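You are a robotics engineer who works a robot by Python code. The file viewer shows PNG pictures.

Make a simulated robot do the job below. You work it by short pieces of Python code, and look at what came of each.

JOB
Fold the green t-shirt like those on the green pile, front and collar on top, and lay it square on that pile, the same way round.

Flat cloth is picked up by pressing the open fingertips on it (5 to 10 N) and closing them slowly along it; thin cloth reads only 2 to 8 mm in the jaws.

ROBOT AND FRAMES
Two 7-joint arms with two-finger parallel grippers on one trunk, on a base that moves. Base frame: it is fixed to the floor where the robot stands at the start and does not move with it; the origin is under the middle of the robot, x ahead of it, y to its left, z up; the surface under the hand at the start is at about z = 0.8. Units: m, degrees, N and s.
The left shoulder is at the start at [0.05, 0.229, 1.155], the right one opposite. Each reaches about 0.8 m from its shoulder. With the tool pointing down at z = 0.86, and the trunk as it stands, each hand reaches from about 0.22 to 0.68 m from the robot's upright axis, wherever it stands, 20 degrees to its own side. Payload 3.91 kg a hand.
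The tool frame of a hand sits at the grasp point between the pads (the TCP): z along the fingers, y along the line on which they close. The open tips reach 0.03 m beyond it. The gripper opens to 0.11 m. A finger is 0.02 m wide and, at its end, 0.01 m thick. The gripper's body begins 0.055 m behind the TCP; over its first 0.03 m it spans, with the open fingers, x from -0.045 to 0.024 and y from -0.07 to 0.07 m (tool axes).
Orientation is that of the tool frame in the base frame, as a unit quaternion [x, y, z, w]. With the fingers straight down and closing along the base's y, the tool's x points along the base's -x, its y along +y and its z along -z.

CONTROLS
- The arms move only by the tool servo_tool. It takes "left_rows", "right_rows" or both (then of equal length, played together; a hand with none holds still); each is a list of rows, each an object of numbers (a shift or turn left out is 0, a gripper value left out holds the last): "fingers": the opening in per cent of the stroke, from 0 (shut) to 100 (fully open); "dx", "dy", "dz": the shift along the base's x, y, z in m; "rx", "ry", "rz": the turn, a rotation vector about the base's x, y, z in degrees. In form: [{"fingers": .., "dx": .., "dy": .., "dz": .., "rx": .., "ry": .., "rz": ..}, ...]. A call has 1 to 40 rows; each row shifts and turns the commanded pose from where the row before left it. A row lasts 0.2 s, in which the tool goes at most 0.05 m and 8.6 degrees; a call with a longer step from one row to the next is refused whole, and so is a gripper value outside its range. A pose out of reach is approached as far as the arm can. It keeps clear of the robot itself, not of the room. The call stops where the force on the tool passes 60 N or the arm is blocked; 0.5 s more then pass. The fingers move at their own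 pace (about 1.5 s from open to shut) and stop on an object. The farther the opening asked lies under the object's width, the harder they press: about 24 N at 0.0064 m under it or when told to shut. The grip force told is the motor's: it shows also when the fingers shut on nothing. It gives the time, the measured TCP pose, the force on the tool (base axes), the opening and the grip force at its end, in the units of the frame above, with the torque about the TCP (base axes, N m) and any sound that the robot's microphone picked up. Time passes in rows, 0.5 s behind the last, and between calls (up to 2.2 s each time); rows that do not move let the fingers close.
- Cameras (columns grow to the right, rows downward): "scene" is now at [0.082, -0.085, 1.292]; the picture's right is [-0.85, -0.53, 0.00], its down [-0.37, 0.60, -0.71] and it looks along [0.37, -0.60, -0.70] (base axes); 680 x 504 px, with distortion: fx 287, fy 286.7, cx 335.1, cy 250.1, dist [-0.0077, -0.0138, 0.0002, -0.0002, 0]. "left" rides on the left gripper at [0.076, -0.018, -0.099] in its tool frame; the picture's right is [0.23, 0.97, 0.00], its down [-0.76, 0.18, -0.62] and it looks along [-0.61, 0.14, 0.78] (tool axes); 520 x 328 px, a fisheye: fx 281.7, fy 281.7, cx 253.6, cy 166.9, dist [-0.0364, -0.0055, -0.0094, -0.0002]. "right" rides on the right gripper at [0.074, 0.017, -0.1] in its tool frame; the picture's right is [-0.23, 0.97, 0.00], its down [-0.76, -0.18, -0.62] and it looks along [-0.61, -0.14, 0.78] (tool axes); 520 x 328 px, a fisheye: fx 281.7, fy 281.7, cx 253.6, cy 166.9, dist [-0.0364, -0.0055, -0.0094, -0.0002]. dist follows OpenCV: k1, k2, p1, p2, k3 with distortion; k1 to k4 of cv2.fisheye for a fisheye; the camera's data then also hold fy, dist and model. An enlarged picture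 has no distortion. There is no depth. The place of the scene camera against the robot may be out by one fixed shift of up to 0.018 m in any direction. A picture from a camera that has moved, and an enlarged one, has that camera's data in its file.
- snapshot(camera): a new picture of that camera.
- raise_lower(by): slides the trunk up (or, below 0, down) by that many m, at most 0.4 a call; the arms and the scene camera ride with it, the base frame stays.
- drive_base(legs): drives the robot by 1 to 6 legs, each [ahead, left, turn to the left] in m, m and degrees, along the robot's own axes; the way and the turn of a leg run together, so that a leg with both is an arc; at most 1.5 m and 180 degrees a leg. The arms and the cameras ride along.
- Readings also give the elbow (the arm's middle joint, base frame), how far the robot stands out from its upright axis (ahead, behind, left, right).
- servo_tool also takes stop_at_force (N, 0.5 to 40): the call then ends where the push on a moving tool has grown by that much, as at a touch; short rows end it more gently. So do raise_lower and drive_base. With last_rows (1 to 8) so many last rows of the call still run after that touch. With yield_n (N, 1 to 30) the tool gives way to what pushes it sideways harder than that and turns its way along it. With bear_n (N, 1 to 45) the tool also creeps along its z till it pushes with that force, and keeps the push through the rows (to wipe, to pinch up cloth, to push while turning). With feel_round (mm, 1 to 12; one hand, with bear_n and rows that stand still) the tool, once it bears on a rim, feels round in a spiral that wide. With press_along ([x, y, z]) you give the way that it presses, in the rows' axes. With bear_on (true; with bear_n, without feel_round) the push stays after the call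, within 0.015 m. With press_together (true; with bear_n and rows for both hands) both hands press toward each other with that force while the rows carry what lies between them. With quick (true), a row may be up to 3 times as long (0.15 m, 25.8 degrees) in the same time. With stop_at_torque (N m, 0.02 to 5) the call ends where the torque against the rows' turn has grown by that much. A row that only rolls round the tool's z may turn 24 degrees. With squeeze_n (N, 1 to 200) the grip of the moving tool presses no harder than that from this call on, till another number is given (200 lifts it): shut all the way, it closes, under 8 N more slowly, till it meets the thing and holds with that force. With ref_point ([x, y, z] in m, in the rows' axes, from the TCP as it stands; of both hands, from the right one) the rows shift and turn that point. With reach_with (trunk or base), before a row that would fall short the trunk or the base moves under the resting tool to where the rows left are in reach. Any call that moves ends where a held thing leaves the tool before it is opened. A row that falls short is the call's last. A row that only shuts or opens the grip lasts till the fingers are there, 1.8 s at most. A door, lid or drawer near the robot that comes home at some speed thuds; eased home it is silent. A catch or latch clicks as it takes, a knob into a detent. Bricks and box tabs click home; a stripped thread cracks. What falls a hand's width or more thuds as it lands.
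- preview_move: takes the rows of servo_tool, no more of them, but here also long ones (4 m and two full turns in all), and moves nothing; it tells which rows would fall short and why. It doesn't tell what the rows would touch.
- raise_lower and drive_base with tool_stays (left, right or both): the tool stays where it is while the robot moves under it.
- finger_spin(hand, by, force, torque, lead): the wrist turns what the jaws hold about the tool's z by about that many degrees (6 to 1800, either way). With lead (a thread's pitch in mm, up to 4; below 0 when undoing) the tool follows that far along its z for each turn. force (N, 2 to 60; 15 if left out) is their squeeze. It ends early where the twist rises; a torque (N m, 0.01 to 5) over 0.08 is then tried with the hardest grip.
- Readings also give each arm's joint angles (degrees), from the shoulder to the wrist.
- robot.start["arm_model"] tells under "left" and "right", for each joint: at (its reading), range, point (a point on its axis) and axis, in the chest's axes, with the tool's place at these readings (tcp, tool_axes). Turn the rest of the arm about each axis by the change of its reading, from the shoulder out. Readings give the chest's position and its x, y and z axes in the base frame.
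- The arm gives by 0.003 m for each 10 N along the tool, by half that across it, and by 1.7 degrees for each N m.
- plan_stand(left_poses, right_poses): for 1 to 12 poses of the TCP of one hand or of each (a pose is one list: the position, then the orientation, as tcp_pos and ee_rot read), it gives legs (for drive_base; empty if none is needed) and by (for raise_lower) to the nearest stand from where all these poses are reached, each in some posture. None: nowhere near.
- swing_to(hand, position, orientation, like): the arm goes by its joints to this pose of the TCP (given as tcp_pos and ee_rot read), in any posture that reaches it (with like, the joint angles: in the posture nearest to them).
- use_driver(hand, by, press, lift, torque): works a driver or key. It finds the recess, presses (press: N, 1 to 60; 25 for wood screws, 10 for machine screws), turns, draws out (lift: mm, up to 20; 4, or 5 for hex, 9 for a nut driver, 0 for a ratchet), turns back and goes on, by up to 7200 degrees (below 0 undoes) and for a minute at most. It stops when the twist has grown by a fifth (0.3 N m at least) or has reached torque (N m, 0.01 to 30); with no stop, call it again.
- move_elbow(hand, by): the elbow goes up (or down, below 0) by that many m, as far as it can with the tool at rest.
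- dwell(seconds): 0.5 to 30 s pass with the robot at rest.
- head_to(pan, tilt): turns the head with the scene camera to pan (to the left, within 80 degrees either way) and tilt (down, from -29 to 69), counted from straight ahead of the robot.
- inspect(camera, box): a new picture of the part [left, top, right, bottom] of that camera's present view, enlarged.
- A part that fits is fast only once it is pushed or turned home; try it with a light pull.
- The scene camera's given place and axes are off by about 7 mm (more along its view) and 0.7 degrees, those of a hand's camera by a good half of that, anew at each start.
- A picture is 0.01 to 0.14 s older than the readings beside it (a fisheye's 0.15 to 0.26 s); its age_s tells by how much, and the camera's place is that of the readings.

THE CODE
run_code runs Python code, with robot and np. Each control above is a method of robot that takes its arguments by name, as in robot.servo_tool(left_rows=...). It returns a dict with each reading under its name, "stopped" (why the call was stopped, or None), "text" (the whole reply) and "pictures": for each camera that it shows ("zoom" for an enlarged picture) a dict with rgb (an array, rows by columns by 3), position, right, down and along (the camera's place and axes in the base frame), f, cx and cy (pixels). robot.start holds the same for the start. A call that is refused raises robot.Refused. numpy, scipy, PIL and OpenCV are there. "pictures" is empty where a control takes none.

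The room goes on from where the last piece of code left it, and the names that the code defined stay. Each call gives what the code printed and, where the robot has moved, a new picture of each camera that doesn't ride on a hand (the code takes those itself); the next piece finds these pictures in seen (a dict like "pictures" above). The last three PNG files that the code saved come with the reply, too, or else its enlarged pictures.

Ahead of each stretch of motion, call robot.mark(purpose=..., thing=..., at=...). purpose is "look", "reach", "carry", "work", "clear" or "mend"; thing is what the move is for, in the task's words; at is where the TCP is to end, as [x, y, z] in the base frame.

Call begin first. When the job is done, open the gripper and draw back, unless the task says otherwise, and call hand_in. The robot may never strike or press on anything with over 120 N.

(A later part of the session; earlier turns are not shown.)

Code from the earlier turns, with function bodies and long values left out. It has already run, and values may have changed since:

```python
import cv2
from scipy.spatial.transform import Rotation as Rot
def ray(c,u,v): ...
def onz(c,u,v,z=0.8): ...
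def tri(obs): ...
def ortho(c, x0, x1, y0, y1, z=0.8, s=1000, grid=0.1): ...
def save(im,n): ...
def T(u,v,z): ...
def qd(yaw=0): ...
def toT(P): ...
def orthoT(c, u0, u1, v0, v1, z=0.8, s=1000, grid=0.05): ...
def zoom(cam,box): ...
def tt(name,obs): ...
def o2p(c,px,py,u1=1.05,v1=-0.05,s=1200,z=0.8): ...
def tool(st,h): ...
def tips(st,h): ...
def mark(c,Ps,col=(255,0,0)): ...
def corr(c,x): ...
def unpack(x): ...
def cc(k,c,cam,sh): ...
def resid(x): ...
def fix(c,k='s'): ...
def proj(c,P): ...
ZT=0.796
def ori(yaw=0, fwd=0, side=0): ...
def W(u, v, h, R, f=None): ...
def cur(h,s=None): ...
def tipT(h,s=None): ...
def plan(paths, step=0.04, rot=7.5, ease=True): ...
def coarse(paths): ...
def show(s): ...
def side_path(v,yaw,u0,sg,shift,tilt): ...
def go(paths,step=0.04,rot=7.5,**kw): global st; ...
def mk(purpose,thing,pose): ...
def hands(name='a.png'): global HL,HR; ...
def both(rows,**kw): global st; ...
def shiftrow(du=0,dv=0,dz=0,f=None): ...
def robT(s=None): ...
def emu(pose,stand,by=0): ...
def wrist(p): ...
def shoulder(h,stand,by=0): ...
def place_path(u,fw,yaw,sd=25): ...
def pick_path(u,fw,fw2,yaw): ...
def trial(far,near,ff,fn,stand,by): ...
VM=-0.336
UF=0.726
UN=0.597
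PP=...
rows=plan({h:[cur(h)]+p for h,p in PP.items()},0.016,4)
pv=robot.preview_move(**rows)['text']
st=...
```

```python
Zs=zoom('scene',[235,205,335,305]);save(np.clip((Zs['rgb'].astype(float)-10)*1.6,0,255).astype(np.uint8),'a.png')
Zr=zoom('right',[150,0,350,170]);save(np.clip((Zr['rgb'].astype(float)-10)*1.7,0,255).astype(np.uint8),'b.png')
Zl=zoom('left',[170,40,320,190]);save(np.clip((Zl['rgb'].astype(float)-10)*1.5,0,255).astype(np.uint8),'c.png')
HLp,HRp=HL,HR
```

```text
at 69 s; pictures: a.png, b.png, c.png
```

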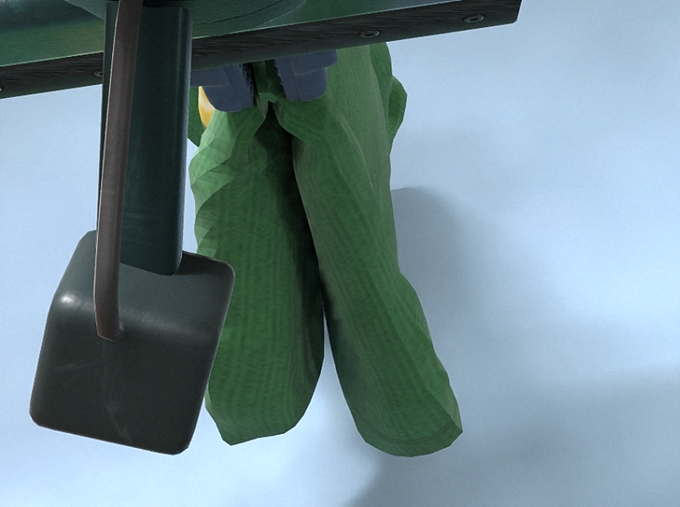

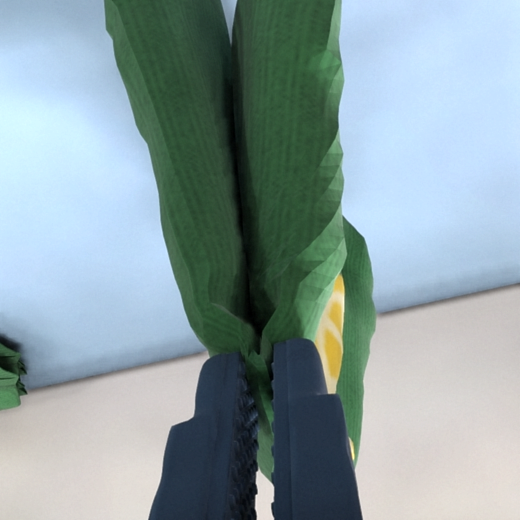

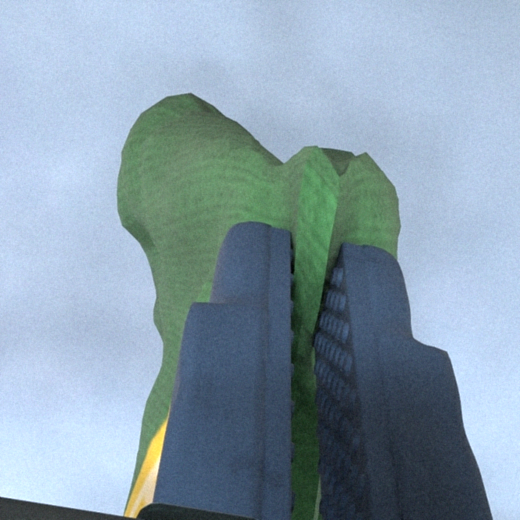

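```python
for nm,px,h_ in [('hem',(410,456),0.067),('hem R',(462,432),0.067),('hem L',(362,440),0.067),('shoulder',(230,445),0.08),('shoulder R',(290,431),0.08)]:
    print(nm,toT(onz(fix(Zs),*px,ZT+h_)))
Zp=zoom('left',[390,30,510,170]);save(orthoT(fix(Zp,'l'),0.76,1.03,-0.85,-0.53,z=0.829,s=2500,grid=0.02),'a.png')
def moved(pose,stand,by):
    u,v,ps=robT();Rr=Rot.from_euler('z',stand[2]-ps,degrees=True)
    return (T(stand[0],stand[1],by)+Rr.apply(pose[0]-T(u,v,0)),Rr*pose[1],None)
PY=2.0
def PW(du,v,h,yaw,fw,sd,f=None):
    # du: offset from the pile's middle line
    uc=0.899+(-0.59-v)*np.tan(np.radians(PY))
    return W(uc+du,v+du*np.tan(np.radians(PY)),h,Rot.from_euler('z',PY,degrees=True)*ori(yaw,fw,sd),f)
def lay(du,yaw,fw):
    return [PW(du,-0.585,0.24,yaw,fw,10),PW(du,-0.595,0.205,yaw,fw,12),PW(du,-0.68,0.13,yaw,fw,20),PW(du,-0.765,0.055,yaw,fw,28),PW(du-0.015,-0.785,0.085,yaw,fw,20)]
for ff,fn in [(35,42),(38,45)]:
  for ps,v,by in [(-10,-0.76,0),(-10,-0.76,-0.06),(-15,-0.73,0),(-15,-0.73,-0.06),(-15,-0.76,-0.06),(-20,-0.71,0),(-20,-0.71,-0.06)]:
    stand=(0.25,v,ps)
    P={'left':[cur('left')]+[emu(p,stand,by) for p in lay(0.0665,180,ff)],'right':[cur('right')]+[emu(p,stand,by) for p in lay(-0.0625,0,fn)]}
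    print(ff,fn,stand,by,[round(max(np.linalg.norm(wrist(p)-shoulder(h,stand,by)) for p in lay(du,0,f)),3) for h,du,f in [('left',0.0665,ff),('right',-0.0625,fn)]],robot.preview_move(**coarse(P))['text'][:260])
```

```text
hem [ 0.6493 -0.3554  0.863 ]
hem R [ 0.6549 -0.3742  0.863 ]
hem L [ 0.6592 -0.3403  0.863 ]
shoulder [ 0.6582 -0.298   0.876 ]
shoulder R [ 0.6594 -0.3178  0.876 ]
35 42 (0.25, -0.76, -10) 0 [np.float64(0.613), np.float64(0.572)] left hand would fall short: row 4 (row 4: the arm is stretched; short by 0.005 m and 0.0 degrees; another posture of the arm reaches the last pose; with reach_with the robot looks for a place from which the rows are in reach)
right hand would fall short: row 1
35 42 (0.25, -0.76, -10) -0.06 [np.float64(0.602), np.float64(0.579)] right hand would fall short: row 1 (row 1: joint 2 at its end (1 is at the shoulder); short by 0.018 m and 1.0 degrees; the last pose is in reach with the trunk moved by 0.05 m; with reach_with the robot looks for a place from which the rows are in reach)
35 42 (0.25, -0.73, -15) 0 [np.float64(0.609), np.float64(0.569)] right hand would fall short: row 1 (row 1: joint 2 at its end (1 is at the shoulder); short by 0.017 m and 1.0 degrees; another posture of the arm reaches the last pose; with reach_with the robot looks for a place from which the rows are in reach)
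35 42 (0.25, -0.73, -15) -0.06 [np.float64(0.597), np.float64(0.576)] right hand would fall short: row 1 (row 1: joint 2 at its end (1 is at the shoulder); short by 0.021 m and 1.0 degrees; the last pose is in reach with the trunk moved by 0.05 m; with reach_with the robot looks for a place from which the rows are in reach)
35 42 (0.25, -0.76, -15) -0.06 [np.float64(0.581), np.float64(0.594)] right hand would fall short: row 1, 2 (row 1: joint 2 at its end (1 is at the shoulder); short by 0.053 m and 4.0 degrees; the last pose is in reach with the trunk moved by 0.05 m; with reach_with the robot looks for a place from which the rows are in reach)
35 42 (0.25, -0.71, -20) 0 [np.float64(0.6), np.float64(0.572)] right hand would fall short: row 1, 2 (row 1: joint 2 at its end (1 is at the shoulder); short by 0.032 m and 3.0 degrees; another posture of the arm reaches the last pose; with reach_with the robot looks for a place from which the rows are in reach)
35 42 (0.25, -0.71, -20) -0.06 [np.float64(0.589), np.float64(0.58)] right hand would fall short: row 1, 2 (row 1: joint 2 at its end (1 is at the shoulder); short by 0.036 m and 3.0 degrees; the last pose is in reach with the trunk moved by 0.05 m; with reach_with the robot looks for a place from which the rows are in reach)
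38 45 (0.25, -0.76, -10) 0 [np.float64(0.605), np.float64(0.566)] right hand would fall short: row 1 (row 1: joint 2 at its end (1 is at the shoulder); short by 0.01 m and 1.0 degrees; another posture of the arm reaches the last pose; with reach_with the robot looks for a place from which the rows are in reach)
38 45 (0.25, -0.76, -10) -0.06 [np.float64(0.593), np.float64(0.572)] right hand would fall short: row 1 (row 1: joint 2 at its end (1 is at the shoulder); short by 0.014 m and 1.0 degrees; the last pose is in reach with the trunk moved by 0.05 m; with reach_with the robot looks for a place from which the rows are in reach)
38 45 (0.25, -0.73, -15) 0 [np.float64(0.601), np.float64(0.562)] right hand would fall short: row 1 (row 1: joint 2 at its end (1 is at the shoulder); short by 0.013 m and 1.0 degrees; another posture of the arm reaches the last pose; with reach_with the robot looks for a place from which the rows are in reach)
38 45 (0.25, -0.73, -15) -0.06 [np.float64(0.589), np.float64(0.569)] right hand would fall short: row 1 (row 1: joint 2 at its end (1 is at the shoulder); short by 0.016 m and 1.0 degrees; the last pose is in reach with the trunk moved by 0.05 m; with reach_with the robot looks for a place from which the rows are in reach)
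38 45 (0.25, -0.76, -15) -0.06 [np.float64(0.573), np.float64(0.588)] right hand would fall short: row 1, 2 (row 1: joint 2 at its end (1 is at the shoulder); short by 0.05 m and 4.0 degrees; the last pose is in reach with the trunk moved by 0.05 m; with reach_with the robot looks for a place from which the rows are in reach)
38 45 (0.25, -0.71, -20) 0 [np.float64(0.593), np.float64(0.565)] right hand would fall short: row 1, 2 (row 1: joint 2 at its end (1 is at the shoulder); short by 0.028 m and 2.0 degrees; another posture of the arm reaches the last pose; with reach_with the robot looks for a place from which the rows are in reach)
38 45 (0.25, -0.71, -20) -0.06 [np.float64(0.58), np.float64(0.572)] right hand would fall short: row 1, 2 (row 1: joint 2 at its end (1 is at the shoulder); short by 0.031 m and 3.0 degrees; the last pose is in reach with the trunk moved by 0.05 m; with reach_with the robot looks for a place from which the rows are in reach)
at 69 s; pictures: scene, a.png
```

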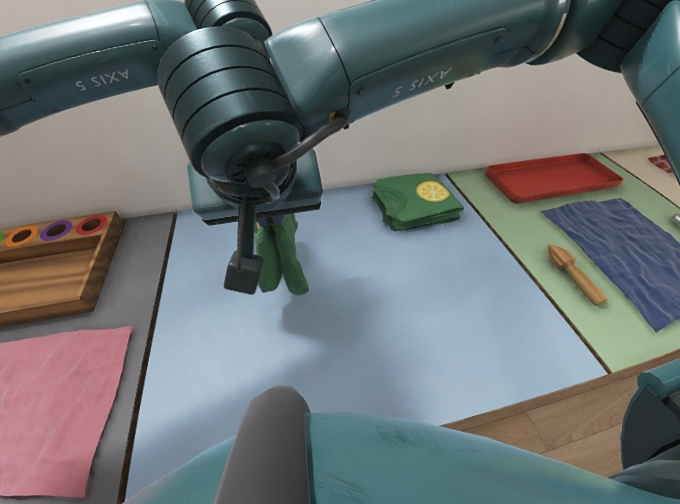

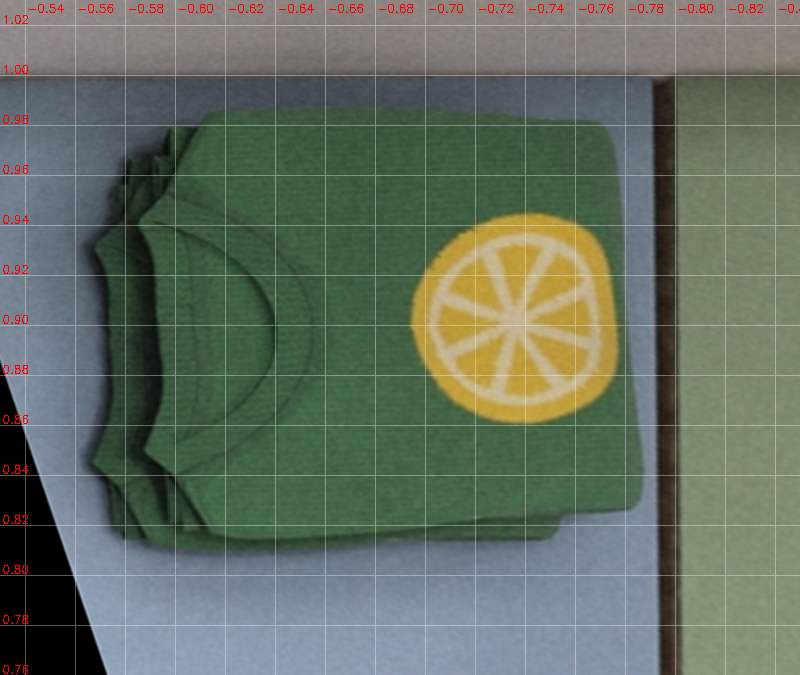

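```python
def PW(du,v,h,yaw,fw,sd,f=None):
    uc=0.898+(-0.59-v)*np.tan(np.radians(PY))
    return W(uc+du,v+du*np.tan(np.radians(PY)),h,Rot.from_euler('z',PY,degrees=True)*ori(yaw,fw,sd),f)
def lay(du,yaw,fw,s0=22,s1=26):
    return [PW(du-0.06,-0.65,0.24,yaw,fw-3,s0-8),PW(du,-0.575,0.235,yaw,fw,s0),PW(du,-0.58,0.205,yaw,fw,s0),PW(du,-0.68,0.13,yaw,fw,(s0+s1)/2),PW(du,-0.768,0.055,yaw,fw,s1),PW(du-0.018,-0.783,0.085,yaw,fw,s1-8)]
for ff,fn in [(38,44)]:
  for ps,v,by in [(-8,-0.76,0),(-8,-0.78,0),(-12,-0.74,0),(-12,-0.76,0),(-16,-0.72,0),(-16,-0.74,0),(-12,-0.74,-0.05),(-12,-0.72,-0.05)]:
    stand=(0.258,v,ps)
    P={'left':[cur('left')]+[emu(p,stand,by) for p in lay(0.0665,180,ff)],'right':[cur('right')]+[emu(p,stand,by) for p in lay(-0.0625,0,fn)]}
    print(ff,fn,stand,by,[float(round(max(np.linalg.norm(wrist(p)-shoulder(h,stand,by)) for p in lay(du,0,f)),3)) for h,du,f in [('left',0.0665,ff),('right',-0.0625,fn)]],robot.preview_move(**plan(P,0.04,7.5))['text'][:200])
```

```text
38 44 (0.258, -0.76, -8) 0 [0.604, 0.54] every row is in reach
38 44 (0.258, -0.78, -8) 0 [0.594, 0.553] every row is in reach
38 44 (0.258, -0.74, -12) 0 [0.598, 0.54] every row is in reach
38 44 (0.258, -0.76, -12) 0 [0.588, 0.553] every row is in reach
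38 44 (0.258, -0.72, -16) 0 [0.594, 0.541] every row is in reach
38 44 (0.258, -0.74, -16) 0 [0.583, 0.553] every row is in reach
38 44 (0.258, -0.74, -12) -0.05 [0.588, 0.545] every row is in reach
38 44 (0.258, -0.72, -12) -0.05 [0.599, 0.533] every row is in reach
at 69 s; pictures: scene
```

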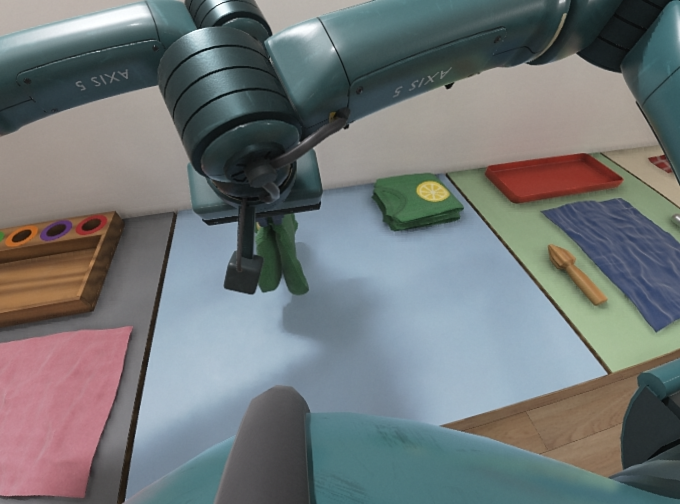

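```python
u_,v_,ps_=robT();th=np.radians(-12)
Dt=np.array([0.255-u_,-0.755-v_,0]);vv=Rot.from_euler('z',-th/2).apply(Dt)/(np.sin(th/2)/(th/2))
mk('carry','green t-shirt',moved(cur('right'),(0.255,-0.755,-12),0))
st=robot.drive_base(legs=[[float(vv[0]),float(vv[1]),-12]]);show(st);print(robT())
hands()
```

```text
t 72.9 stopped None
left tip [ 0.793  -0.8789  0.2367] axis [ 0.44 -0.09 -0.89] F [ 0.  -0.1 -0.3] w 0.0073 13.8 [100.1, 15.0, -89.9, 89.1, -106.3, 85.6, 74.7] elb [ 0.66 -0.56  1.21]
right tip [ 0.6668 -0.8521  0.2374] axis [ 0.53 -0.11 -0.84] F [-0.4 -0.   0. ] w 0.007 10.9 [111.7, 14.6, -96.9, 117.8, -104.3, 86.4, -75.6] elb [ 0.52 -1.12  1.27]
[-0.015, -0.8089, -31.6] [-0.0179, -0.8116, 1.1569]
(np.float64(0.2558767460678146), np.float64(-0.7675098050329696), np.float64(-12.100000000000001))
at 73 s; pictures: scene, a.png
```

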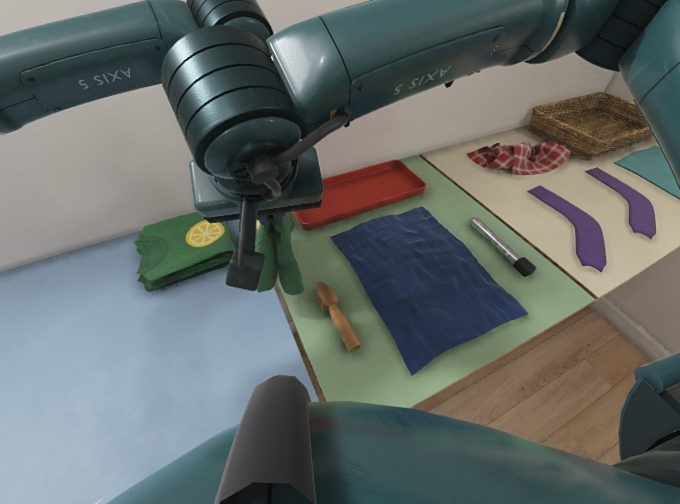

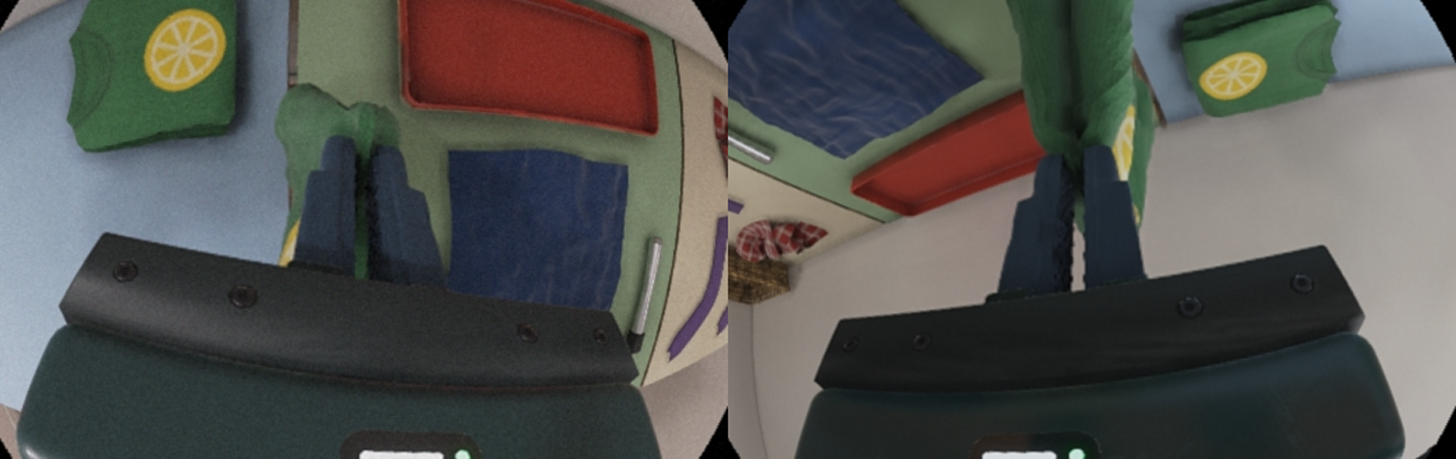

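```python
ZP2=zoom('scene',[120,200,250,300]);ZPl=zoom('left',[30,0,190,125]);ZPr=zoom('right',[305,0,455,100])
ims=[orthoT(fix(c,k),0.79,1.02,-0.81,-0.56,z=0.829,s=2000,grid=0.02) for c,k in [(ZP2,'s'),(ZPl,'l'),(ZPr,'r')]]
save(np.hstack(ims),'a.png')
P={'left':[cur('left')]+lay(0.0665,180,38),'right':[cur('right')]+lay(-0.0625,0,44)}
print(robot.preview_move(**plan(P,0.04,7.5))['text'])
```

```text
right hand would fall short: row 10 (row 10: joint 2 at its end (1 is at the shoulder); short by 0.017 m and 2.0 degrees; another posture of the arm reaches the last pose; with reach_with the robot looks for a place from which the rows are in reach)
at 75 s; pictures: scene, a.png
```

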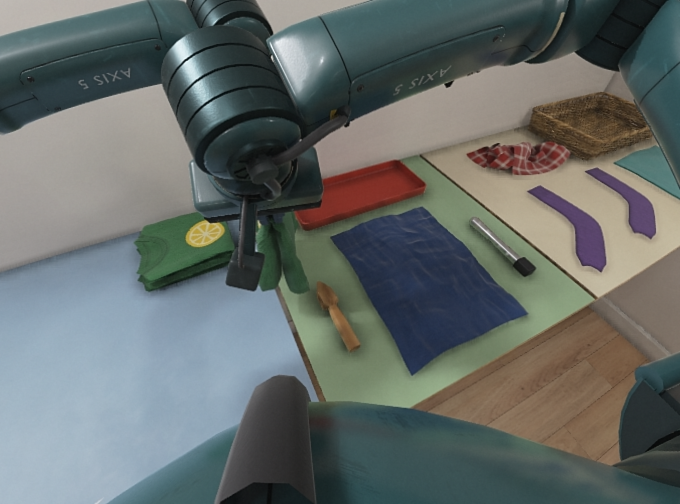

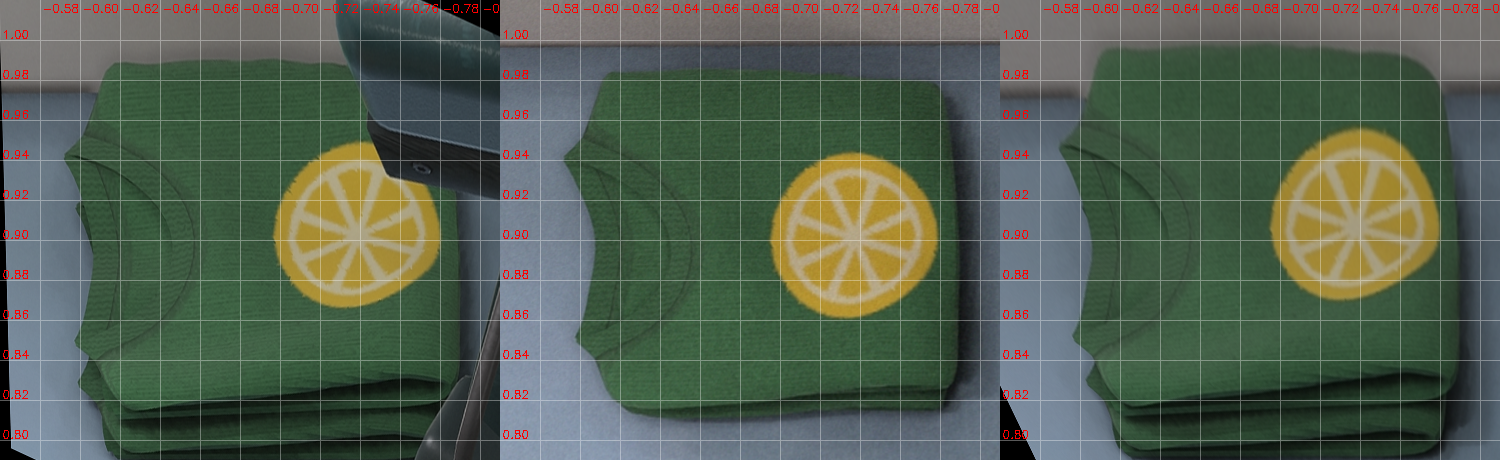

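```python
def lay(du,yaw,fw,s0=25,s1=27):
    return [PW(du-0.055,-0.69,0.245,yaw,fw-3,s0-10),PW(du,-0.588,0.235,yaw,fw,s0),PW(du,-0.59,0.205,yaw,fw,s0),PW(du,-0.685,0.13,yaw,fw,(s0+s1)/2),PW(du,-0.772,0.055,yaw,fw,s1),PW(du-0.018,-0.787,0.085,yaw,fw,s1-8)]
LL=lay(0.0665,180,38);LR=lay(-0.0625,0,44)
r1=plan({'left':[cur('left')]+LL[:2],'right':[cur('right')]+LR[:2]},0.022,4)
r2=plan({'left':LL[1:],'right':LR[1:]},0.025,4)
pv=robot.preview_move(**{k:r1[k]+r2[k] for k in r1})['text'];print(len(r1['left_rows']),pv)
if pv.startswith('every'):
    mk('carry','green t-shirt',LR[1])
    st=robot.servo_tool(**r1);show(st)
    hands()
    save(zoom('scene',[60,120,300,330])['rgb'],'b.png')
```

```text
17 every row is in reach
t 78.7 stopped None
left tip [ 0.9641 -0.5852  0.2354] axis [ 0.61  0.35 -0.71] F [-0.1 -0.3 -0.3] w 0.007 13.2 [102.5, 38.2, -104.2, 80.1, -123.9, 81.7, 51.0] elb [ 0.63 -0.44  1.21]
right tip [ 0.8355 -0.59    0.2351] axis [ 0.68  0.33 -0.65] F [-0.4  0.4  0.6] w 0.0067 10.3 [96.7, -21.7, -95.2, 59.2, -120.6, 53.3, -89.0] elb [ 0.56 -0.93  1.19]
[-0.0151, -0.809, -31.6] [-0.0181, -0.8115, 1.1571]
at 79 s; pictures: scene, a.png, b.png
```

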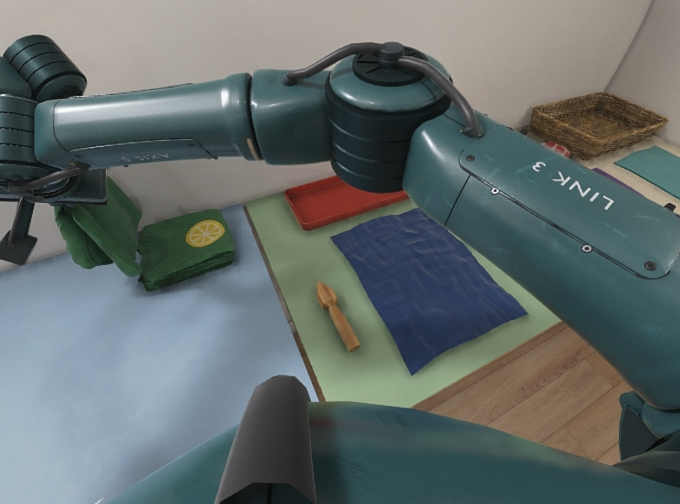

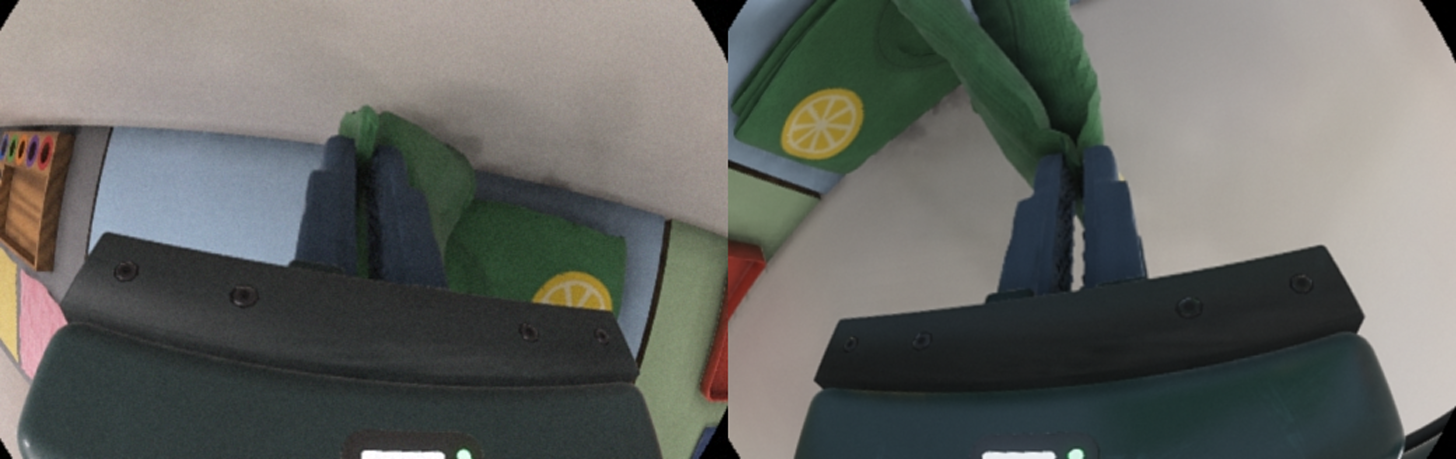

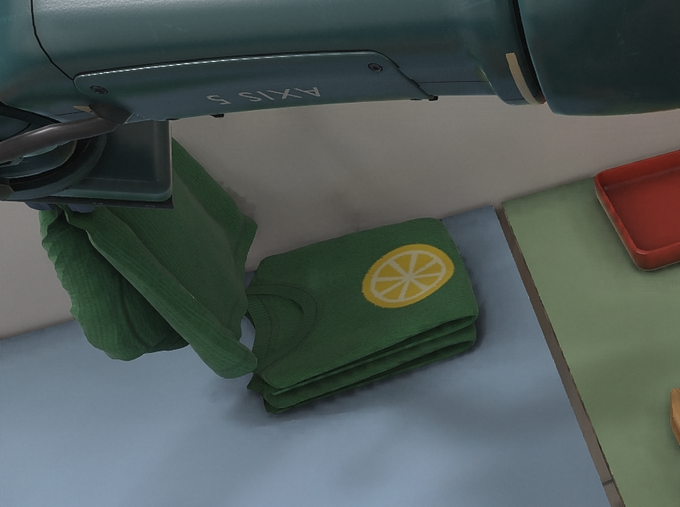

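```python
Zs=zoom('scene',[45,170,175,295]);save(np.clip((Zs['rgb'].astype(float)-10)*1.9,0,255).astype(np.uint8),'a.png')
Zr=zoom('right',[80,0,300,130]);save(np.clip((Zr['rgb'].astype(float)-10)*1.9,0,255).astype(np.uint8),'b.png')
Zl=zoom('left',[230,60,380,210]);save(np.clip((Zl['rgb'].astype(float)-10)*1.7,0,255).astype(np.uint8),'c.png')
```

```text
at 80 s; pictures: a.png, b.png, c.png
```

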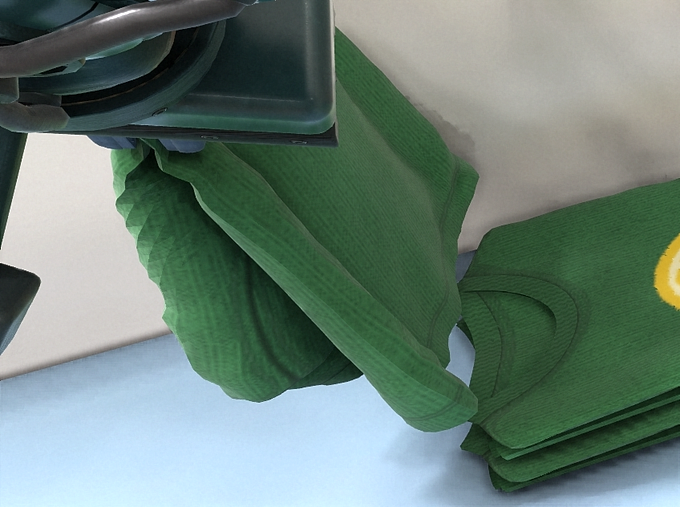

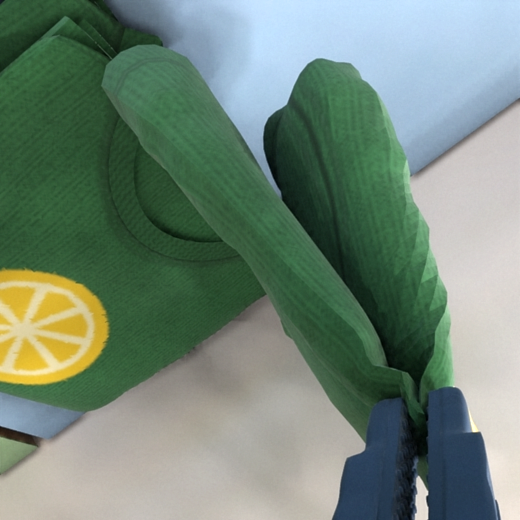

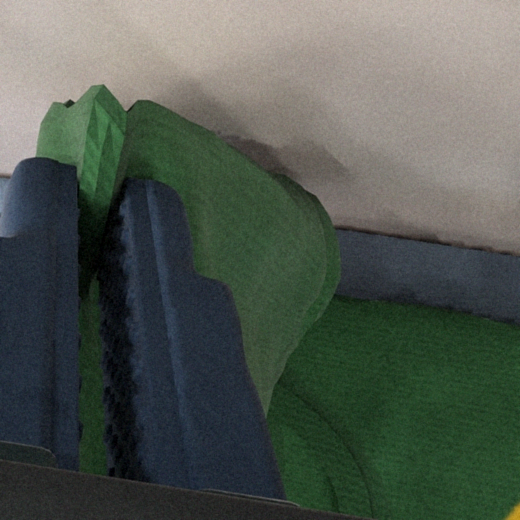

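```python
fs_,fr_,fl_=fix(Zs),fix(Zr,'r'),fix(Zl,'l')
tt('hem near outer',[(fs_,477,408),(fr_,103,85)])
tt('hem near bottom',[(fs_,430,431),(fr_,150,45)])
tt('shoulder near',[(fs_,258,402),(fr_,322,59)])
tt('hem far',[(fs_,479,178),(fl_,333,225)])
tt('hem far2',[(fs_,455,155),(fl_,285,176)])
tt('hem far3',[(fs_,458,245),(fl_,325,310)])
for px in [(477,408),(430,431),(448,365),(462,310),(458,245),(479,178),(455,155)]:
    print(px,toT(onz(fs_,*px,ZT+0.066)),toT(onz(fs_,*px,ZT+0.08)))
for px in [(285,176),(333,225),(340,275),(290,350),(268,420)]:
    print(px,toT(onz(fl_,*px,ZT+0.066)),toT(onz(fl_,*px,ZT+0.08)))
print('wall base',toT(onz(fl_,420,239,ZT)),toT(onz(fs_,80,357,ZT)))
```

```text
hem near outer [ 0.829  -0.6163  0.8504] [array([ 0.4, -1.1]), array([-0.4, -1.8])]
hem near bottom [ 0.8319 -0.5926  0.8428] [array([ 1. , -2.2]), array([-0.5, -3.9])]
shoulder near [ 0.8477 -0.5386  0.8762] [array([ 0.9, -1.6]), array([ 0.2, -2.5])]
hem far [ 1.0118 -0.6177  0.8473] [array([-2.6,  1.2]), array([ 4.2, -0.6])]
hem far2 [ 1.0266 -0.6034  0.8552] [array([-13.5,   5.2]), array([20.7, -2.7])]
hem far3 [ 0.9784 -0.6106  0.834 ] [array([17.6, -8.9]), array([-26.2,   4.2])]
(477, 408) [ 0.8163 -0.6213  0.862 ] [ 0.8018 -0.6275  0.876 ]
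(430, 431) [ 0.811  -0.6016  0.862 ] [ 0.7967 -0.6085  0.876 ]
(448, 365) [ 0.8503 -0.6092  0.862 ] [ 0.8347 -0.6159  0.876 ]
(462, 310) [ 0.8864 -0.6158  0.862 ] [ 0.8696 -0.6222  0.876 ]
(458, 245) [ 0.9378 -0.6144  0.862 ] [ 0.9193 -0.6208  0.876 ]
(479, 178) [ 0.991  -0.6255  0.862 ] [ 0.9707 -0.6316  0.876 ]
(455, 155) [ 1.0182 -0.6136  0.862 ] [ 0.997 -0.62   0.876]
(285, 176) [ 1.0228 -0.597   0.862 ] [ 1.019  -0.5984  0.876 ]
(333, 225) [ 1.0081 -0.6168  0.862 ] [ 1.005  -0.6173  0.876 ]
(340, 275) [ 0.9913 -0.6228  0.862 ] [ 0.989 -0.623  0.876]
(290, 350) [ 0.9623 -0.6117  0.862 ] [ 0.9613 -0.6124  0.876 ]
(268, 420) [ 0.9365 -0.6094  0.862 ] [ 0.9367 -0.6103  0.876 ]
wall base [ 1.0223 -0.6498  0.796 ] [ 1.0165 -0.3926  0.796 ]
at 80 s; pictures: none, as the robot has not moved
```

```python
def lay2(du,yaw,fw,v0=-0.574,s0=30):
    return [PW(du-0.022,v0,0.226,yaw,fw,s0),PW(du-0.022,v0-0.003,0.217,yaw,fw,s0),PW(du-0.021,-0.605,0.203,yaw,fw,s0-1),PW(du-0.017,-0.648,0.172,yaw,fw,28),PW(du-0.01,-0.70,0.125,yaw,fw,27),PW(du-0.004,-0.745,0.08,yaw,fw,27),PW(du,-0.772,0.056,yaw,fw,27)]
for v0,s0 in [(-0.574,30),(-0.574,35),(-0.58,30),(-0.58,35),(-0.585,30)]:
    LL=lay2(0.0665,180,38,v0,s0);LR=lay2(-0.0625,0,44,v0,s0)
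    print(v0,s0,robot.preview_move(**plan({'left':[cur('left')]+LL,'right':[cur('right')]+LR},0.013,3))['text'])
```

```text
-0.574 30 every row is in reach
-0.574 35 every row is in reach
-0.58 30 every row is in reach
-0.58 35 every row is in reach
-0.585 30 every row is in reach
at 80 s; pictures: scene
```

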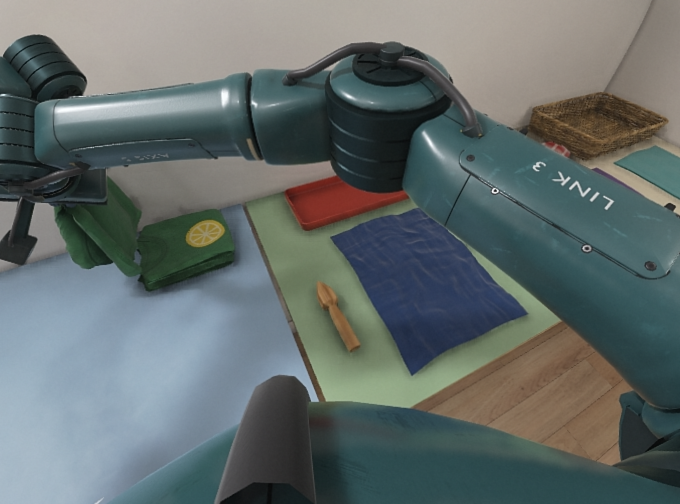

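```python
LL=lay2(0.0665,180,38,-0.574,30);LR=lay2(-0.0625,0,44,-0.574,30)
mk('carry','green t-shirt',LR[-1])
go({'left':LL[:4],'right':LR[:4]},step=0.010,rot=3)
hands()
Zs=zoom('scene',[70,170,250,310]);save(np.clip((Zs['rgb'].astype(float)-10)*1.7,0,255).astype(np.uint8),'b.png')
```

```text
t 83.2 stopped None
left tip [ 0.9492 -0.6467  0.1714] axis [ 0.6   0.39 -0.7 ] F [-0.2 -0.2 -0.3] w 0.0067 13.5 [96.4, 28.3, -107.1, 77.7, -127.3, 83.4, 59.8] elb [ 0.65 -0.49  1.18]
right tip [ 0.82   -0.6507  0.1719] axis [ 0.68  0.36 -0.64] F [-1.2  0.9  0.5] w 0.0065 9.9 [91.7, -8.2, -101.1, 77.7, -132.2, 49.3, -75.5] elb [ 0.57 -1.01  1.16]
[-0.0151, -0.809, -31.6] [-0.0181, -0.8113, 1.1571]
at 84 s; pictures: scene, a.png, b.png
```

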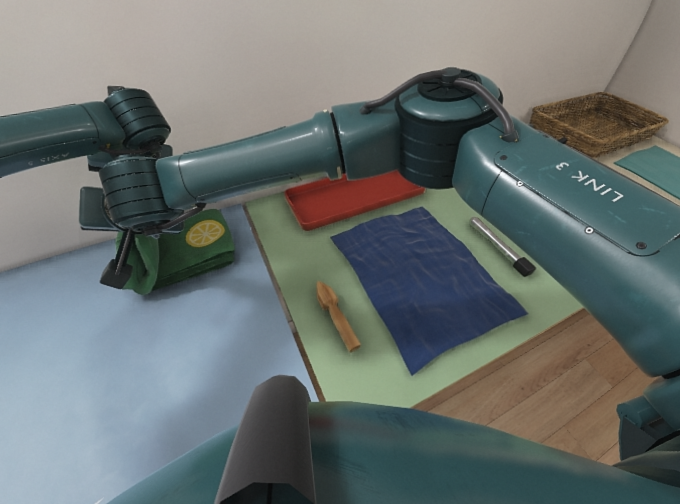

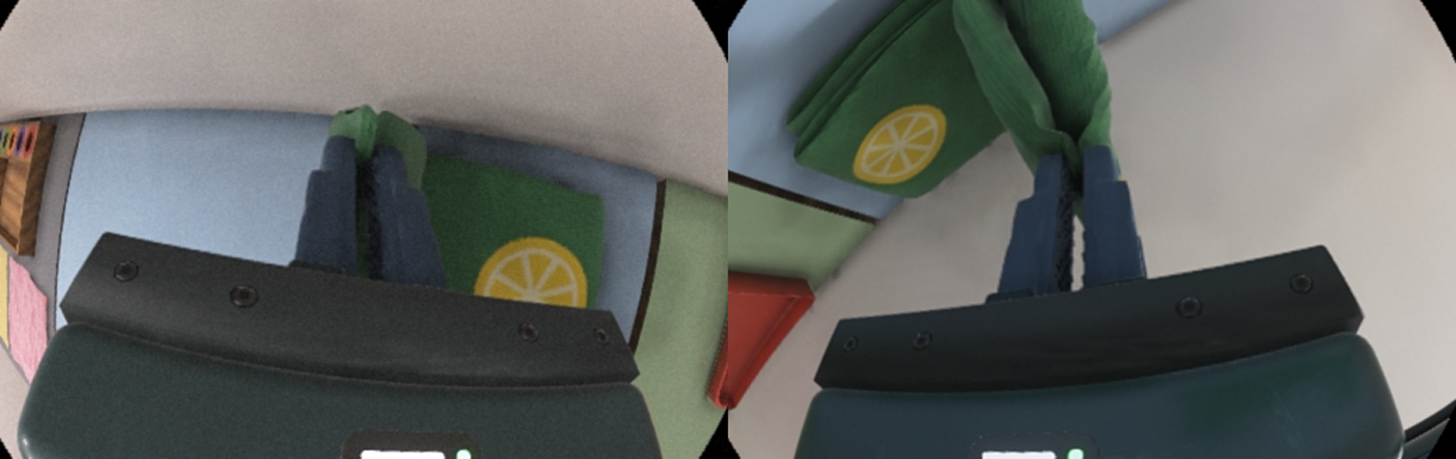

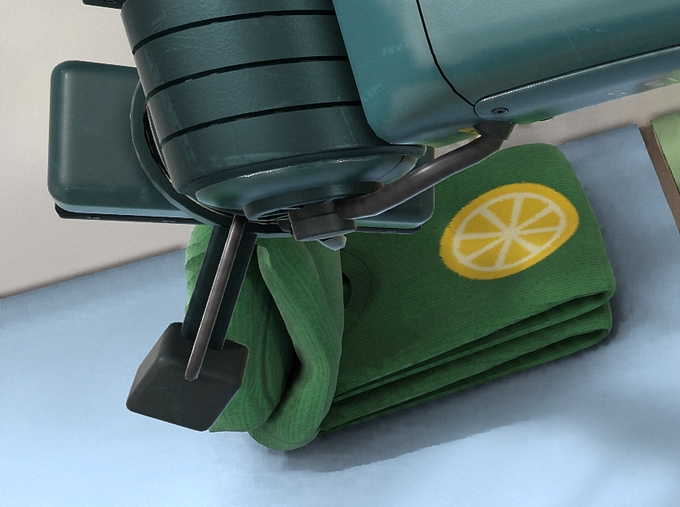

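```python
Zs=zoom('scene',[105,230,195,305]);save(np.clip((Zs['rgb'].astype(float)-10)*1.9,0,255).astype(np.uint8),'a.png')
Zr=zoom('right',[120,0,300,130]);save(np.clip((Zr['rgb'].astype(float)-10)*1.9,0,255).astype(np.uint8),'b.png')
Zl=zoom('left',[220,60,350,190]);save(np.clip((Zl['rgb'].astype(float)-10)*1.7,0,255).astype(np.uint8),'c.png')
```

```text
at 86 s; pictures: a.png, b.png, c.png
```

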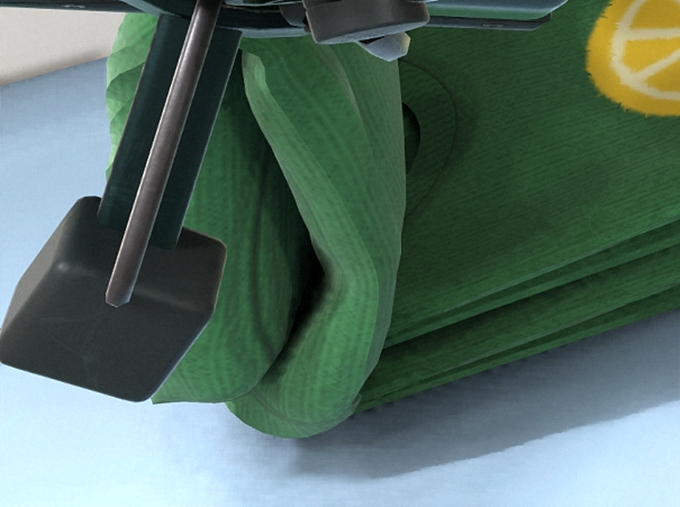

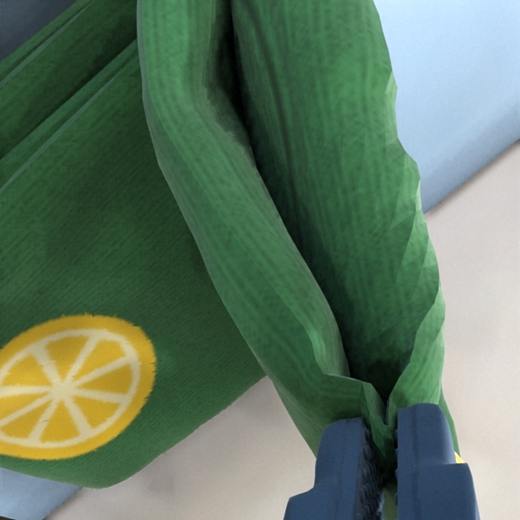

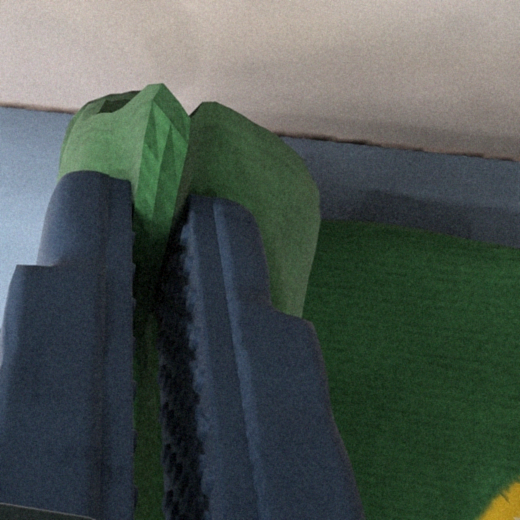

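```python
go({'left':LL[4:],'right':LR[4:]},step=0.011,rot=3)
hands()
Zs=zoom('scene',[100,170,280,310]);save(np.clip((Zs['rgb'].astype(float)-10)*1.7,0,255).astype(np.uint8),'b.png')
save(np.hstack([orthoT(fix(c,k),0.77,1.03,-0.83,-0.54,z=0.845,s=1700,grid=0.02) for c,k in [(Zs,'s'),(HL,'l'),(HR,'r')]]),'c.png')
```

```text
t 92.7 stopped None
left tip [ 0.9703 -0.7695  0.0562] axis [ 0.6   0.38 -0.7 ] F [-0.   0.1  0.2] w 0.007 12.8 [80.2, -0.6, -107.6, 38.3, -130.3, 72.6, 59.5] elb [ 0.64 -0.64  1.1 ]
right tip [ 0.8412 -0.7739  0.0561] axis [ 0.68  0.35 -0.65] F [-0.9  0.4  0.3] w 0.0065 10.5 [81.1, 7.8, -108.5, 80.4, -145.2, 36.0, -75.5] elb [ 0.55 -1.09  1.1 ]
[-0.0151, -0.809, -31.6] [-0.0181, -0.8113, 1.1571]
at 93 s; pictures: scene, a.png, b.png, c.png
```

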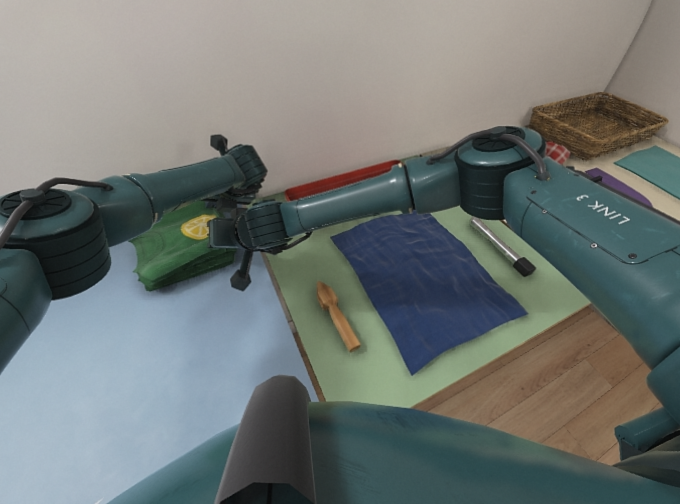

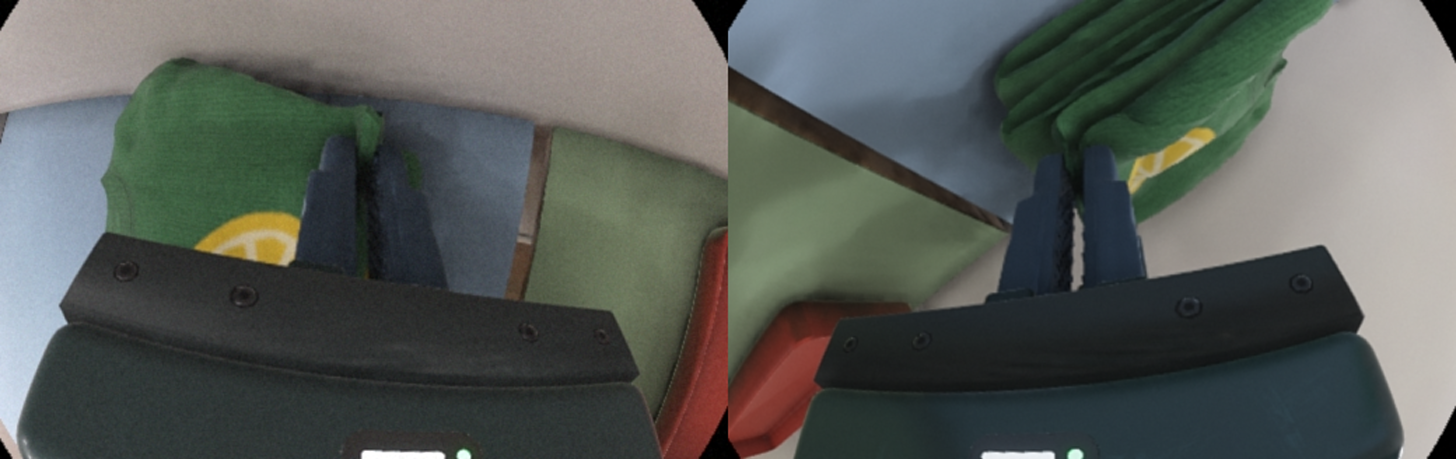

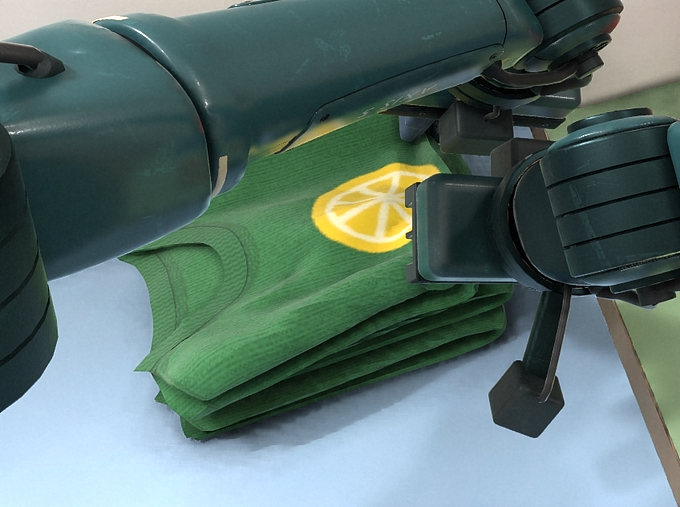

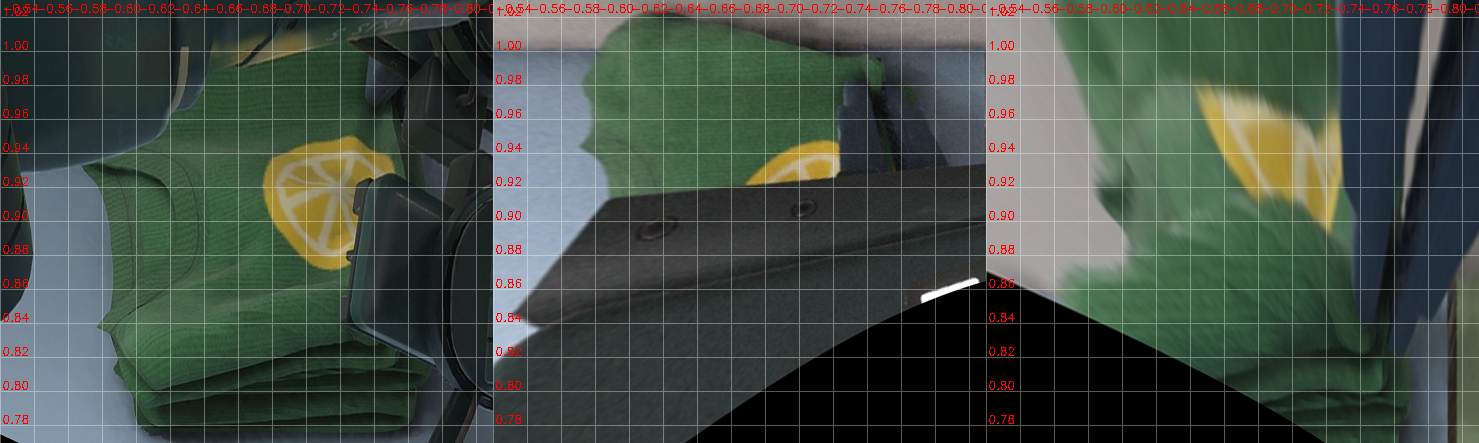

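```python
Zl=zoom('left',[60,20,290,190]);save(np.clip((Zl['rgb'].astype(float)-10)*1.7,0,255).astype(np.uint8),'a.png')
Zr=zoom('right',[170,0,450,170]);save(np.clip((Zr['rgb'].astype(float)-10)*2.2,0,255).astype(np.uint8),'b.png')
Zs=zoom('scene',[122,195,242,295]);save(np.clip((Zs['rgb'].astype(float)-10)*1.8,0,255).astype(np.uint8),'c.png')
```

```text
at 96 s; pictures: a.png, b.png, c.png
```

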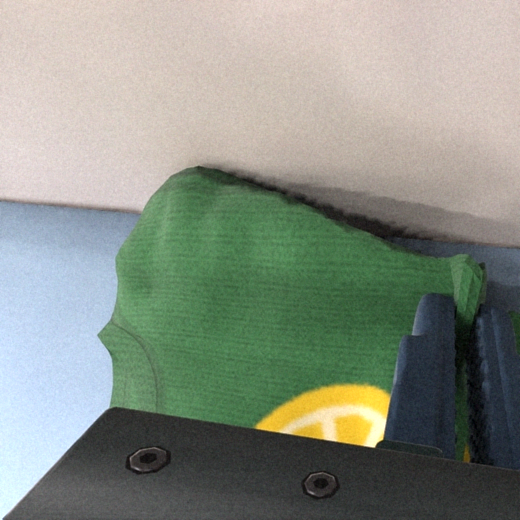

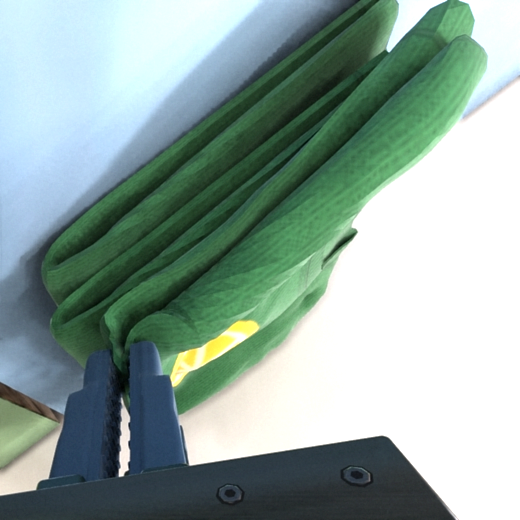

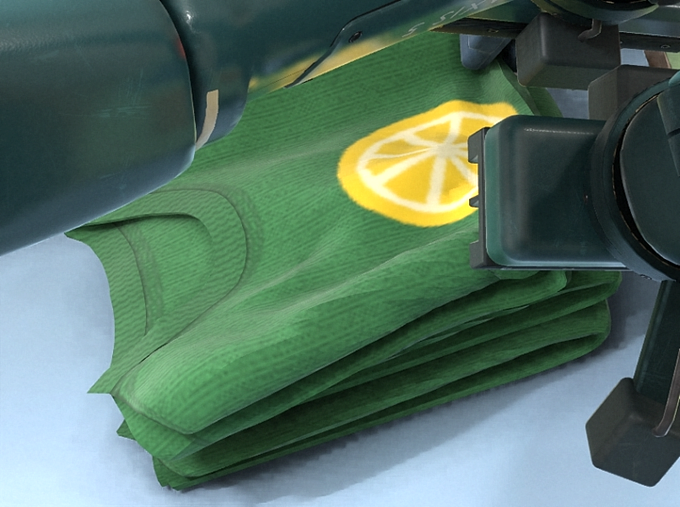

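```python
def avgzoom(cam_,box,k=5):
    cs=[zoom(cam_,box) for _ in range(k)];c=dict(cs[0]);c['rgb']=np.mean([x['rgb'] for x in cs],0);return c
def enh(im,lo=2,hi=98,mask=True):
    g=im[...,1];m=(im[...,1]>im[...,0]*1.25)&(im[...,1]>im[...,2]*1.15)
    a_,b_=np.percentile(g[m],[lo,hi]);return np.clip((im-a_*0.6)/(b_-a_*0.6)*235,0,255).astype(np.uint8)
Zl=avgzoom('left',[65,30,185,150]);save(cv2.resize(enh(Zl['rgb']),None,fx=1.6,fy=1.6,interpolation=cv2.INTER_CUBIC),'a.png')
Zl2=avgzoom('left',[150,35,290,135]);save(cv2.resize(enh(Zl2['rgb']),None,fx=1.6,fy=1.6,interpolation=cv2.INTER_CUBIC),'b.png')
Zr=avgzoom('right',[310,10,430,130]);save(enh(Zr['rgb']),'c.png')
print(toT(fix(Zl,'l')['position']),toT(fix(Zr,'r')['position']),toT(fix(Zs)['position']))
```

```text
[ 0.947  -0.8166  0.9918] [ 0.692  -0.7833  0.9009] [ 0.3781 -0.8092  1.2848]
at 96 s; pictures: a.png, b.png, c.png
```

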